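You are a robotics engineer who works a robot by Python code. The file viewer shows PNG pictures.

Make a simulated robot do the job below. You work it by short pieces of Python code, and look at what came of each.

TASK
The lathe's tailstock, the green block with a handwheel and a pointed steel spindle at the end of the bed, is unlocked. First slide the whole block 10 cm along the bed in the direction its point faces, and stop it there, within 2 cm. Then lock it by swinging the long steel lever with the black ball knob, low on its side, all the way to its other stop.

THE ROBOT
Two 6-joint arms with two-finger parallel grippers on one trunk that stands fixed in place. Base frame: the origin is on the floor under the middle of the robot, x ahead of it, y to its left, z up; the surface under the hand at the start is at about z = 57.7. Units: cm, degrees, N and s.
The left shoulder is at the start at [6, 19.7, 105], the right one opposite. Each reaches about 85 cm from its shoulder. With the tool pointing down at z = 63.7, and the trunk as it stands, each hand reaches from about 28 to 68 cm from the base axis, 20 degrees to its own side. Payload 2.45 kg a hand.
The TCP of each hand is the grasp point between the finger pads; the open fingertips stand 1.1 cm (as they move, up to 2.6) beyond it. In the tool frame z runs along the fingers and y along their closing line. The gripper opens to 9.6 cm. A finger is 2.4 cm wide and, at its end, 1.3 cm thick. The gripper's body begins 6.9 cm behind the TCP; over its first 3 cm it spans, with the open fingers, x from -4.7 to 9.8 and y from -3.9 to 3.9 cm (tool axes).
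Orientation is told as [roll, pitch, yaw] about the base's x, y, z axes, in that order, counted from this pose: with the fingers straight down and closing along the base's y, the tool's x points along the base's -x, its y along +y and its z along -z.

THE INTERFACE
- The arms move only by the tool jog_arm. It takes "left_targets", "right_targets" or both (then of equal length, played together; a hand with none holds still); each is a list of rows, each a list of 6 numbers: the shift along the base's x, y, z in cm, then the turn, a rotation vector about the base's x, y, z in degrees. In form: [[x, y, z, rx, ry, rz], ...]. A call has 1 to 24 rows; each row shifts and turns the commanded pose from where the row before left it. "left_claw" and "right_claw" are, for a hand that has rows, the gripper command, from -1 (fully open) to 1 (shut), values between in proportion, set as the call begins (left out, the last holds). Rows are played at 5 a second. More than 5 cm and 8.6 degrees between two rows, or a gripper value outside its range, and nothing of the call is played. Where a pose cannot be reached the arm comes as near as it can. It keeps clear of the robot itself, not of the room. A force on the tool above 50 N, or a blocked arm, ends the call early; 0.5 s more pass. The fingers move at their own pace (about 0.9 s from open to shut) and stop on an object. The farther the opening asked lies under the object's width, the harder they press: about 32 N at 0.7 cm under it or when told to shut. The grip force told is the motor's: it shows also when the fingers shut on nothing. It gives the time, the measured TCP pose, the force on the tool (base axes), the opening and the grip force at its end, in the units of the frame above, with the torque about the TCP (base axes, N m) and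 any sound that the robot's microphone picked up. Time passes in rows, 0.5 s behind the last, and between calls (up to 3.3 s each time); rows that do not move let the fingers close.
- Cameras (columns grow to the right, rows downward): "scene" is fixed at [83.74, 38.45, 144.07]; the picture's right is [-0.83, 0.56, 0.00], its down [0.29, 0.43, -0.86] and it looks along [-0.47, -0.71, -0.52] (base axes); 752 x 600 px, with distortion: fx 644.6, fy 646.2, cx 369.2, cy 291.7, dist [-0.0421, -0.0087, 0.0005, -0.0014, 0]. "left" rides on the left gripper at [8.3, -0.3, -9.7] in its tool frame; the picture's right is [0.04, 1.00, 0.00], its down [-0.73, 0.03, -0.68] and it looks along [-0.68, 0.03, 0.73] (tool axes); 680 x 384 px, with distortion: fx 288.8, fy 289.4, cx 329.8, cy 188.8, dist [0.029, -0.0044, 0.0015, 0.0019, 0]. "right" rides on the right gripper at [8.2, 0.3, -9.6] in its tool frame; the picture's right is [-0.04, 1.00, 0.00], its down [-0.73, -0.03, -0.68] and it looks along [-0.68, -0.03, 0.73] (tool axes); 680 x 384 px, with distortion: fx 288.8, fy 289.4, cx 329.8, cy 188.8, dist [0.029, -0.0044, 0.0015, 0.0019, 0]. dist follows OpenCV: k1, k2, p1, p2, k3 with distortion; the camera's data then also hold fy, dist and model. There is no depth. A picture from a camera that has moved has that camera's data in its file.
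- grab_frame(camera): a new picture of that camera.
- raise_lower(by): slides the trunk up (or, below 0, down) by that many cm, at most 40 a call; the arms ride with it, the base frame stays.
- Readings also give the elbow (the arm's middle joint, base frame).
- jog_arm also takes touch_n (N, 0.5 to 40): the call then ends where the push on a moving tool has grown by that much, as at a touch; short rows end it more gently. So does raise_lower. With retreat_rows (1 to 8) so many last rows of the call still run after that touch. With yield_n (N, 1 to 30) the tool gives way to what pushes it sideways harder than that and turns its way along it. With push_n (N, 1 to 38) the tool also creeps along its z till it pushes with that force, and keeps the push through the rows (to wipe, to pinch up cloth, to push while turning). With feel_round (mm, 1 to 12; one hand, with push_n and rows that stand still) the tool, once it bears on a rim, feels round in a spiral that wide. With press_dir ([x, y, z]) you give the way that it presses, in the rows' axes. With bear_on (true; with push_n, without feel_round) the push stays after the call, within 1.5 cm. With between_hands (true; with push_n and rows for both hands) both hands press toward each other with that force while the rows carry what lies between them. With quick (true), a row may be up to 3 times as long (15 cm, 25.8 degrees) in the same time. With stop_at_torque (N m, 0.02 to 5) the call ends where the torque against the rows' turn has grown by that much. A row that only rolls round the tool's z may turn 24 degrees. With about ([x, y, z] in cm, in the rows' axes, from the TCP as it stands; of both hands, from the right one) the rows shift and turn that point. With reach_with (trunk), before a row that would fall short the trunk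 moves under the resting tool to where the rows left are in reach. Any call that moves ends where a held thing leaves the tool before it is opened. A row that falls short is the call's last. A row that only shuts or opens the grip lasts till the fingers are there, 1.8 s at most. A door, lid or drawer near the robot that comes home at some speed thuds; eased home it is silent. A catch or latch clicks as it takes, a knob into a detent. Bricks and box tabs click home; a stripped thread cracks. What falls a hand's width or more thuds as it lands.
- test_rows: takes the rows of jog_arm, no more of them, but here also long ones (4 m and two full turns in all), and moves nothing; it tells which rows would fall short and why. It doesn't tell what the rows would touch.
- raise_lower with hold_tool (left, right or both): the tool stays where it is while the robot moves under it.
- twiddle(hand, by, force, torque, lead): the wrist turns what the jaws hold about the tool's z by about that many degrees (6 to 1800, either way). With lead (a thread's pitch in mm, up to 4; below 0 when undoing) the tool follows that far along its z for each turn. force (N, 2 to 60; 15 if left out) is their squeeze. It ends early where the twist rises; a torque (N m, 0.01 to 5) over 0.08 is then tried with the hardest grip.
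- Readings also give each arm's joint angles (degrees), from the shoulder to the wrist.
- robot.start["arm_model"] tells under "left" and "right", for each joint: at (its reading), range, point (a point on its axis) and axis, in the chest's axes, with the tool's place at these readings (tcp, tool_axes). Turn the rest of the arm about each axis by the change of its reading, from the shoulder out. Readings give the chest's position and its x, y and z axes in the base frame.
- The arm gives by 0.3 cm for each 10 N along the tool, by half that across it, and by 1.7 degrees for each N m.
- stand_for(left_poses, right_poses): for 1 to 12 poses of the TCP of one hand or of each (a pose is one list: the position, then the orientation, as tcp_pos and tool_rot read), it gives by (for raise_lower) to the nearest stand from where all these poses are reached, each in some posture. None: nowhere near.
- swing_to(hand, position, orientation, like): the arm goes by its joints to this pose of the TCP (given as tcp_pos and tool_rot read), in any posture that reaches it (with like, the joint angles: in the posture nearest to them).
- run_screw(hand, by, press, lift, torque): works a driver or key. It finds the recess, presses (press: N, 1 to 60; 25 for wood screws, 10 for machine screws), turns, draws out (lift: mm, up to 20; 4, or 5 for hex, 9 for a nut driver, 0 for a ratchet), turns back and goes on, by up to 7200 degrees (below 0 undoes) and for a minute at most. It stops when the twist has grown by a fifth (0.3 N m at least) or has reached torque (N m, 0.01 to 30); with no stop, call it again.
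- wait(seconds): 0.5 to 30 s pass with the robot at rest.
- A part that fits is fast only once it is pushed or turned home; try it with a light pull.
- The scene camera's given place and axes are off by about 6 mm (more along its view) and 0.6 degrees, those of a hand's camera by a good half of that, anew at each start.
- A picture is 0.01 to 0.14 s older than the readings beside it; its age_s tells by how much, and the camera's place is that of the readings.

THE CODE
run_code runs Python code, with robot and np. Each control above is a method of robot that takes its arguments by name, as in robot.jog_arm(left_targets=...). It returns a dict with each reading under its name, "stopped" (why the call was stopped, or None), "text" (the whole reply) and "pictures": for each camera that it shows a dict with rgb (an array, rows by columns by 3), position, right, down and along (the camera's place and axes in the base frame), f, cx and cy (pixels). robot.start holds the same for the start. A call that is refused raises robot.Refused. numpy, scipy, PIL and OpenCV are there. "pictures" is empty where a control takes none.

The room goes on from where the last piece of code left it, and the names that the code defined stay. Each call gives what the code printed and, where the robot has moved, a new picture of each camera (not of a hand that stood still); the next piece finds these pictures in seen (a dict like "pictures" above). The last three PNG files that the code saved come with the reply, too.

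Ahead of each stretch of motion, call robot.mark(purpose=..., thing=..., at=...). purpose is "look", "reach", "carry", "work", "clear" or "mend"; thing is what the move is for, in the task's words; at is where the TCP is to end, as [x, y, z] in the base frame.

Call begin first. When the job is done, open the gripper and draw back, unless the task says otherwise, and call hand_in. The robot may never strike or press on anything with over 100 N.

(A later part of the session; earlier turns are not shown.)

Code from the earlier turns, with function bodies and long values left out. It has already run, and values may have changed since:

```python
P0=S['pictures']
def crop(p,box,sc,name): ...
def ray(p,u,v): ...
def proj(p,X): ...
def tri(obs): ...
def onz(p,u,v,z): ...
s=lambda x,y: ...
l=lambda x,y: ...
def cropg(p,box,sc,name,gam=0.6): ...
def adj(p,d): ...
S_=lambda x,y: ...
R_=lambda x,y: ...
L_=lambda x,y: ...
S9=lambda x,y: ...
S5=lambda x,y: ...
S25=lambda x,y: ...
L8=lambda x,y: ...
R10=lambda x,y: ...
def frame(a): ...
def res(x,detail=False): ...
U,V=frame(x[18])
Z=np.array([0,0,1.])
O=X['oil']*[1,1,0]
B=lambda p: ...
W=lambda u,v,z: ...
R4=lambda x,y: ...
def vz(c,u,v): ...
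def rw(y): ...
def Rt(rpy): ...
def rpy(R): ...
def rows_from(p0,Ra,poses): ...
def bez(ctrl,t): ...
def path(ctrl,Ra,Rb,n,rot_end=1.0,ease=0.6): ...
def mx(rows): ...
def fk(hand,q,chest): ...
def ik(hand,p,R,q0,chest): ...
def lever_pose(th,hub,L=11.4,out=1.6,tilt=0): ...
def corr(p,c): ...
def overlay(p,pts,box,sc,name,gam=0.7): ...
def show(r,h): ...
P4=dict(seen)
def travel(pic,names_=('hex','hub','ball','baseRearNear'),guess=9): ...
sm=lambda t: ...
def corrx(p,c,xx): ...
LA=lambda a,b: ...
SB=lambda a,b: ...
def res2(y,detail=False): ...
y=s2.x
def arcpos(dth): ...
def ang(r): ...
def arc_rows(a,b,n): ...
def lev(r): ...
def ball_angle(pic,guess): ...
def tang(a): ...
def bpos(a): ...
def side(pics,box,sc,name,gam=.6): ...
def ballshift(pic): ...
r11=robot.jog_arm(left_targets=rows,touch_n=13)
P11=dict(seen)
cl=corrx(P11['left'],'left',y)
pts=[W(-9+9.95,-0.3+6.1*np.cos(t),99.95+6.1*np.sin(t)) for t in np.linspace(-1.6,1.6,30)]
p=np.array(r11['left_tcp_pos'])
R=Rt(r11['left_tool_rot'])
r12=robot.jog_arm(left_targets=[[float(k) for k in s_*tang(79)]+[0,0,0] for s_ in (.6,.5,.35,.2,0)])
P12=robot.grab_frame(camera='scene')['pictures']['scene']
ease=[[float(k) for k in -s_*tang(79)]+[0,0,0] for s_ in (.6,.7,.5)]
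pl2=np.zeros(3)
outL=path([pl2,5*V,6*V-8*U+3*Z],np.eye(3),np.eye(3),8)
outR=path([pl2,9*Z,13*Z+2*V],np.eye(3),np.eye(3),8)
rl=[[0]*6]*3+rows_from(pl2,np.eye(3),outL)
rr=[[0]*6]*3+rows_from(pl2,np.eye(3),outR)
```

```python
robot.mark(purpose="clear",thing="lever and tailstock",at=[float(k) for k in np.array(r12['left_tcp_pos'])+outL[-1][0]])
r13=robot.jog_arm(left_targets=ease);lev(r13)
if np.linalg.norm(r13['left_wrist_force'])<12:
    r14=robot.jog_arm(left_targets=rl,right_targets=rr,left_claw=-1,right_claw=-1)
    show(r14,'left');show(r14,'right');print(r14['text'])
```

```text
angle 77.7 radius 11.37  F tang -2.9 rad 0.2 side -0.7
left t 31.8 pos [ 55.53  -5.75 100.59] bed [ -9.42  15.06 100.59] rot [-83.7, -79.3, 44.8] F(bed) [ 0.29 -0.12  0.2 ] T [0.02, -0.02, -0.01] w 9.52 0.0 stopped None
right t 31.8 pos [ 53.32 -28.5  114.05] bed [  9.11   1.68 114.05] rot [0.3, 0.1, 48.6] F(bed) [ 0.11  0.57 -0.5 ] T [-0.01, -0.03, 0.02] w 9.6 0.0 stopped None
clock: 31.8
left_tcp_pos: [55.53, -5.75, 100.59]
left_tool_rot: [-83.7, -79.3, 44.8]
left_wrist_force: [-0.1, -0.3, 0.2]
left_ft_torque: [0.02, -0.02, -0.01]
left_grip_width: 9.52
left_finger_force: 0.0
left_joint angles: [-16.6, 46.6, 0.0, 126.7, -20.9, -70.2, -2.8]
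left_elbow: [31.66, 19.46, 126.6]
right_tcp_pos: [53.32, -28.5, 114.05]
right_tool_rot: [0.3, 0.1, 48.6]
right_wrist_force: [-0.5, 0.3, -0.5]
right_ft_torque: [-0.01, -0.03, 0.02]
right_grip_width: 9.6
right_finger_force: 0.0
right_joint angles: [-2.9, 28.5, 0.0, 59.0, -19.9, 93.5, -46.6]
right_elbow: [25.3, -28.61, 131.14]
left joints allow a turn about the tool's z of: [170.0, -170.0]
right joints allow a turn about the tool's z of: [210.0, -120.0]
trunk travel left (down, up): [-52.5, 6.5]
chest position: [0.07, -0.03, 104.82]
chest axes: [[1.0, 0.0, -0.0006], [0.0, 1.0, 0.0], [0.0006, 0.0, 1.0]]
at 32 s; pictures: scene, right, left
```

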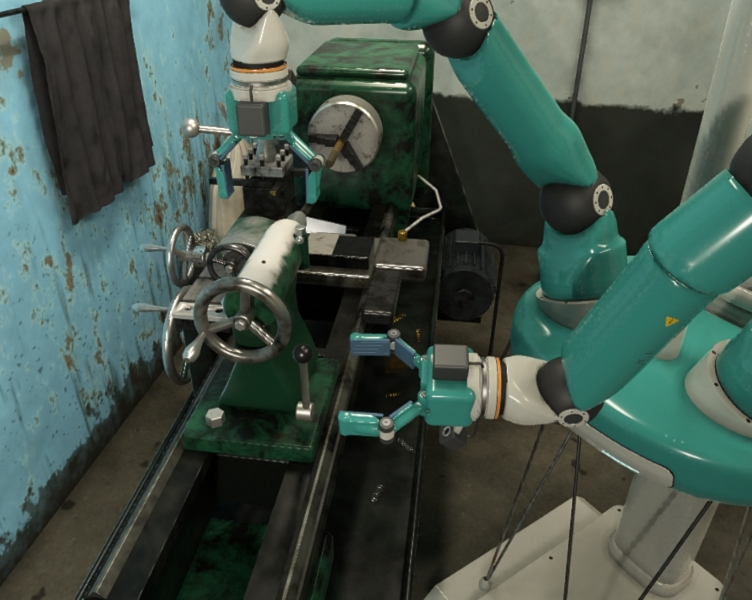

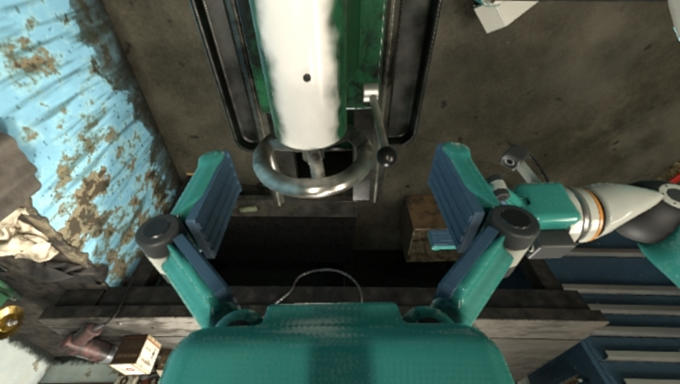

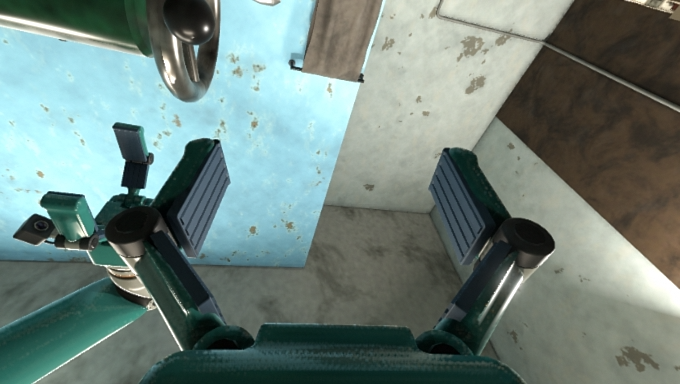

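```python
Pf=robot.grab_frame(camera='scene')['pictures']['scene']
print(travel(Pf,names_=('hex','baseRearNear','oil','smallball'),guess=10))
side([P12,Pf],(275,320,335,430),9,'a.png')
side([P0['scene'],Pf],(120,190,360,550),3,'b.png')
```

```text
{'hex': array([0.99, 9.95, 0.05]), 'baseRearNear': array([0.92, 9.95, 0.05]), 'oil': array([0.92, 9.95, 0.05]), 'smallball': array([ 0.83,  9.25, -0.1 ])}
at 32 s; pictures: a.png, b.png
```

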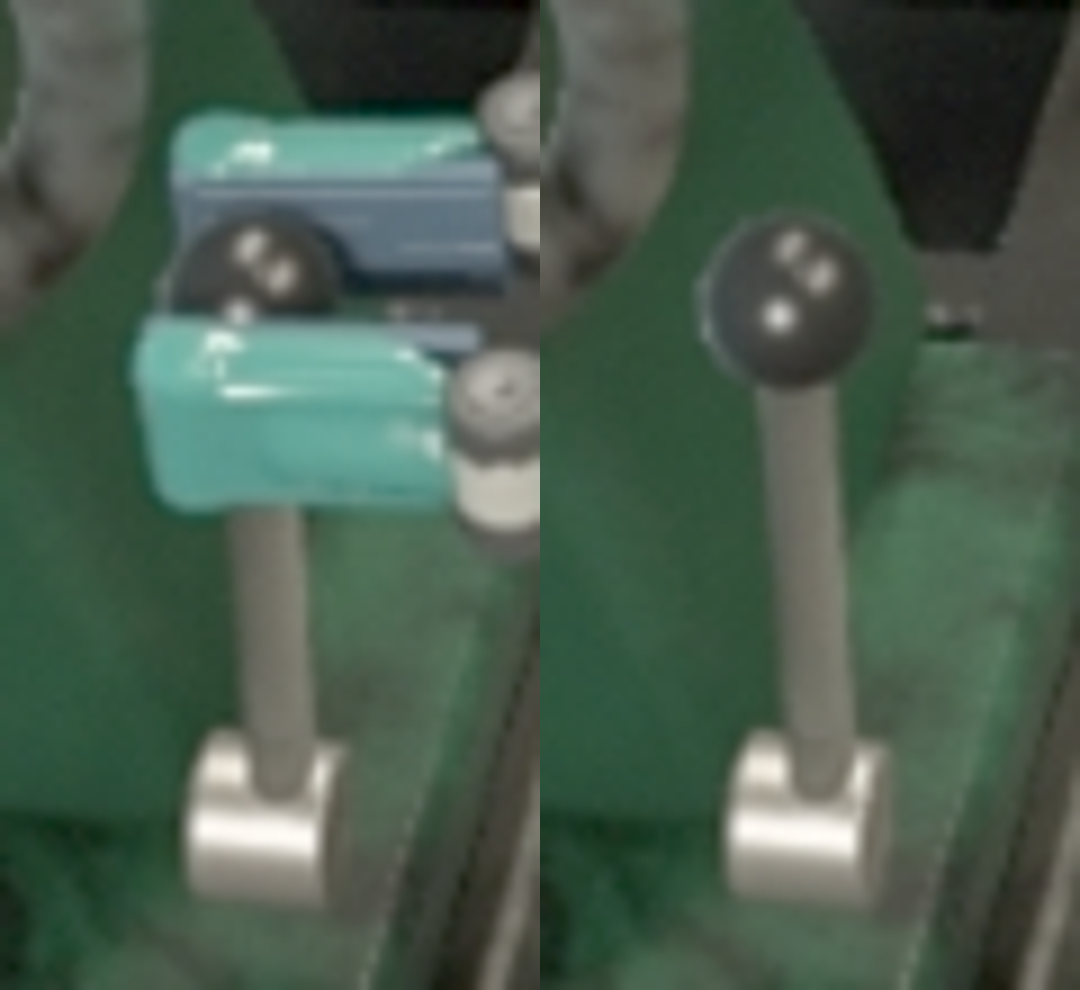

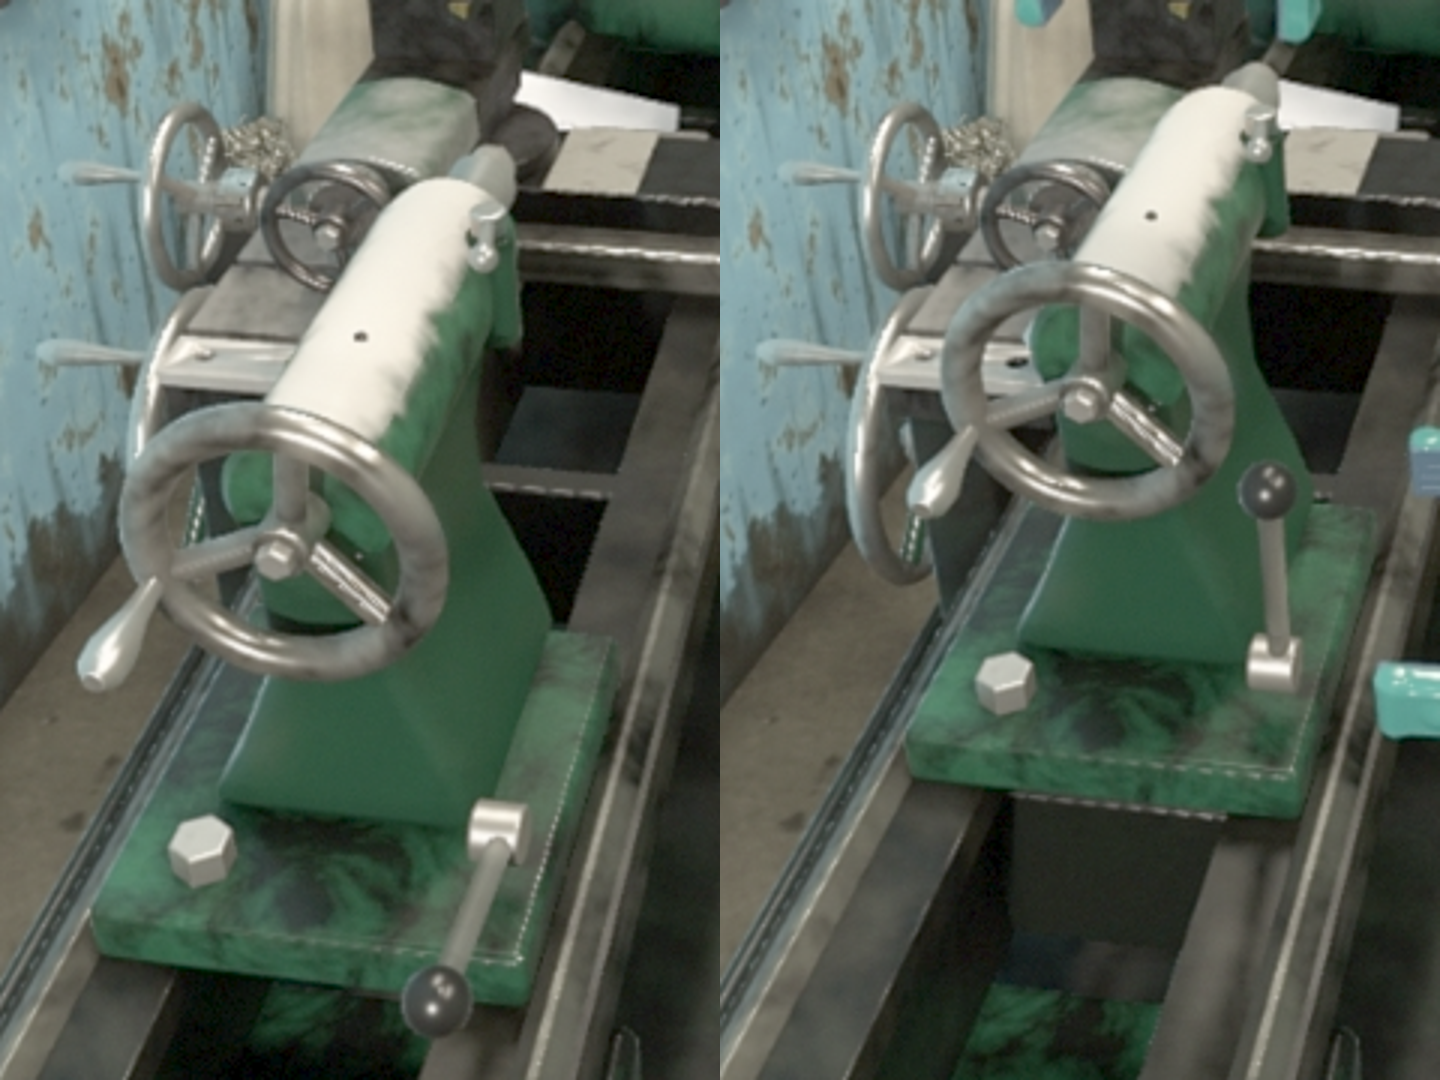

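Request:
hand_in()

```text
Handed in.
```

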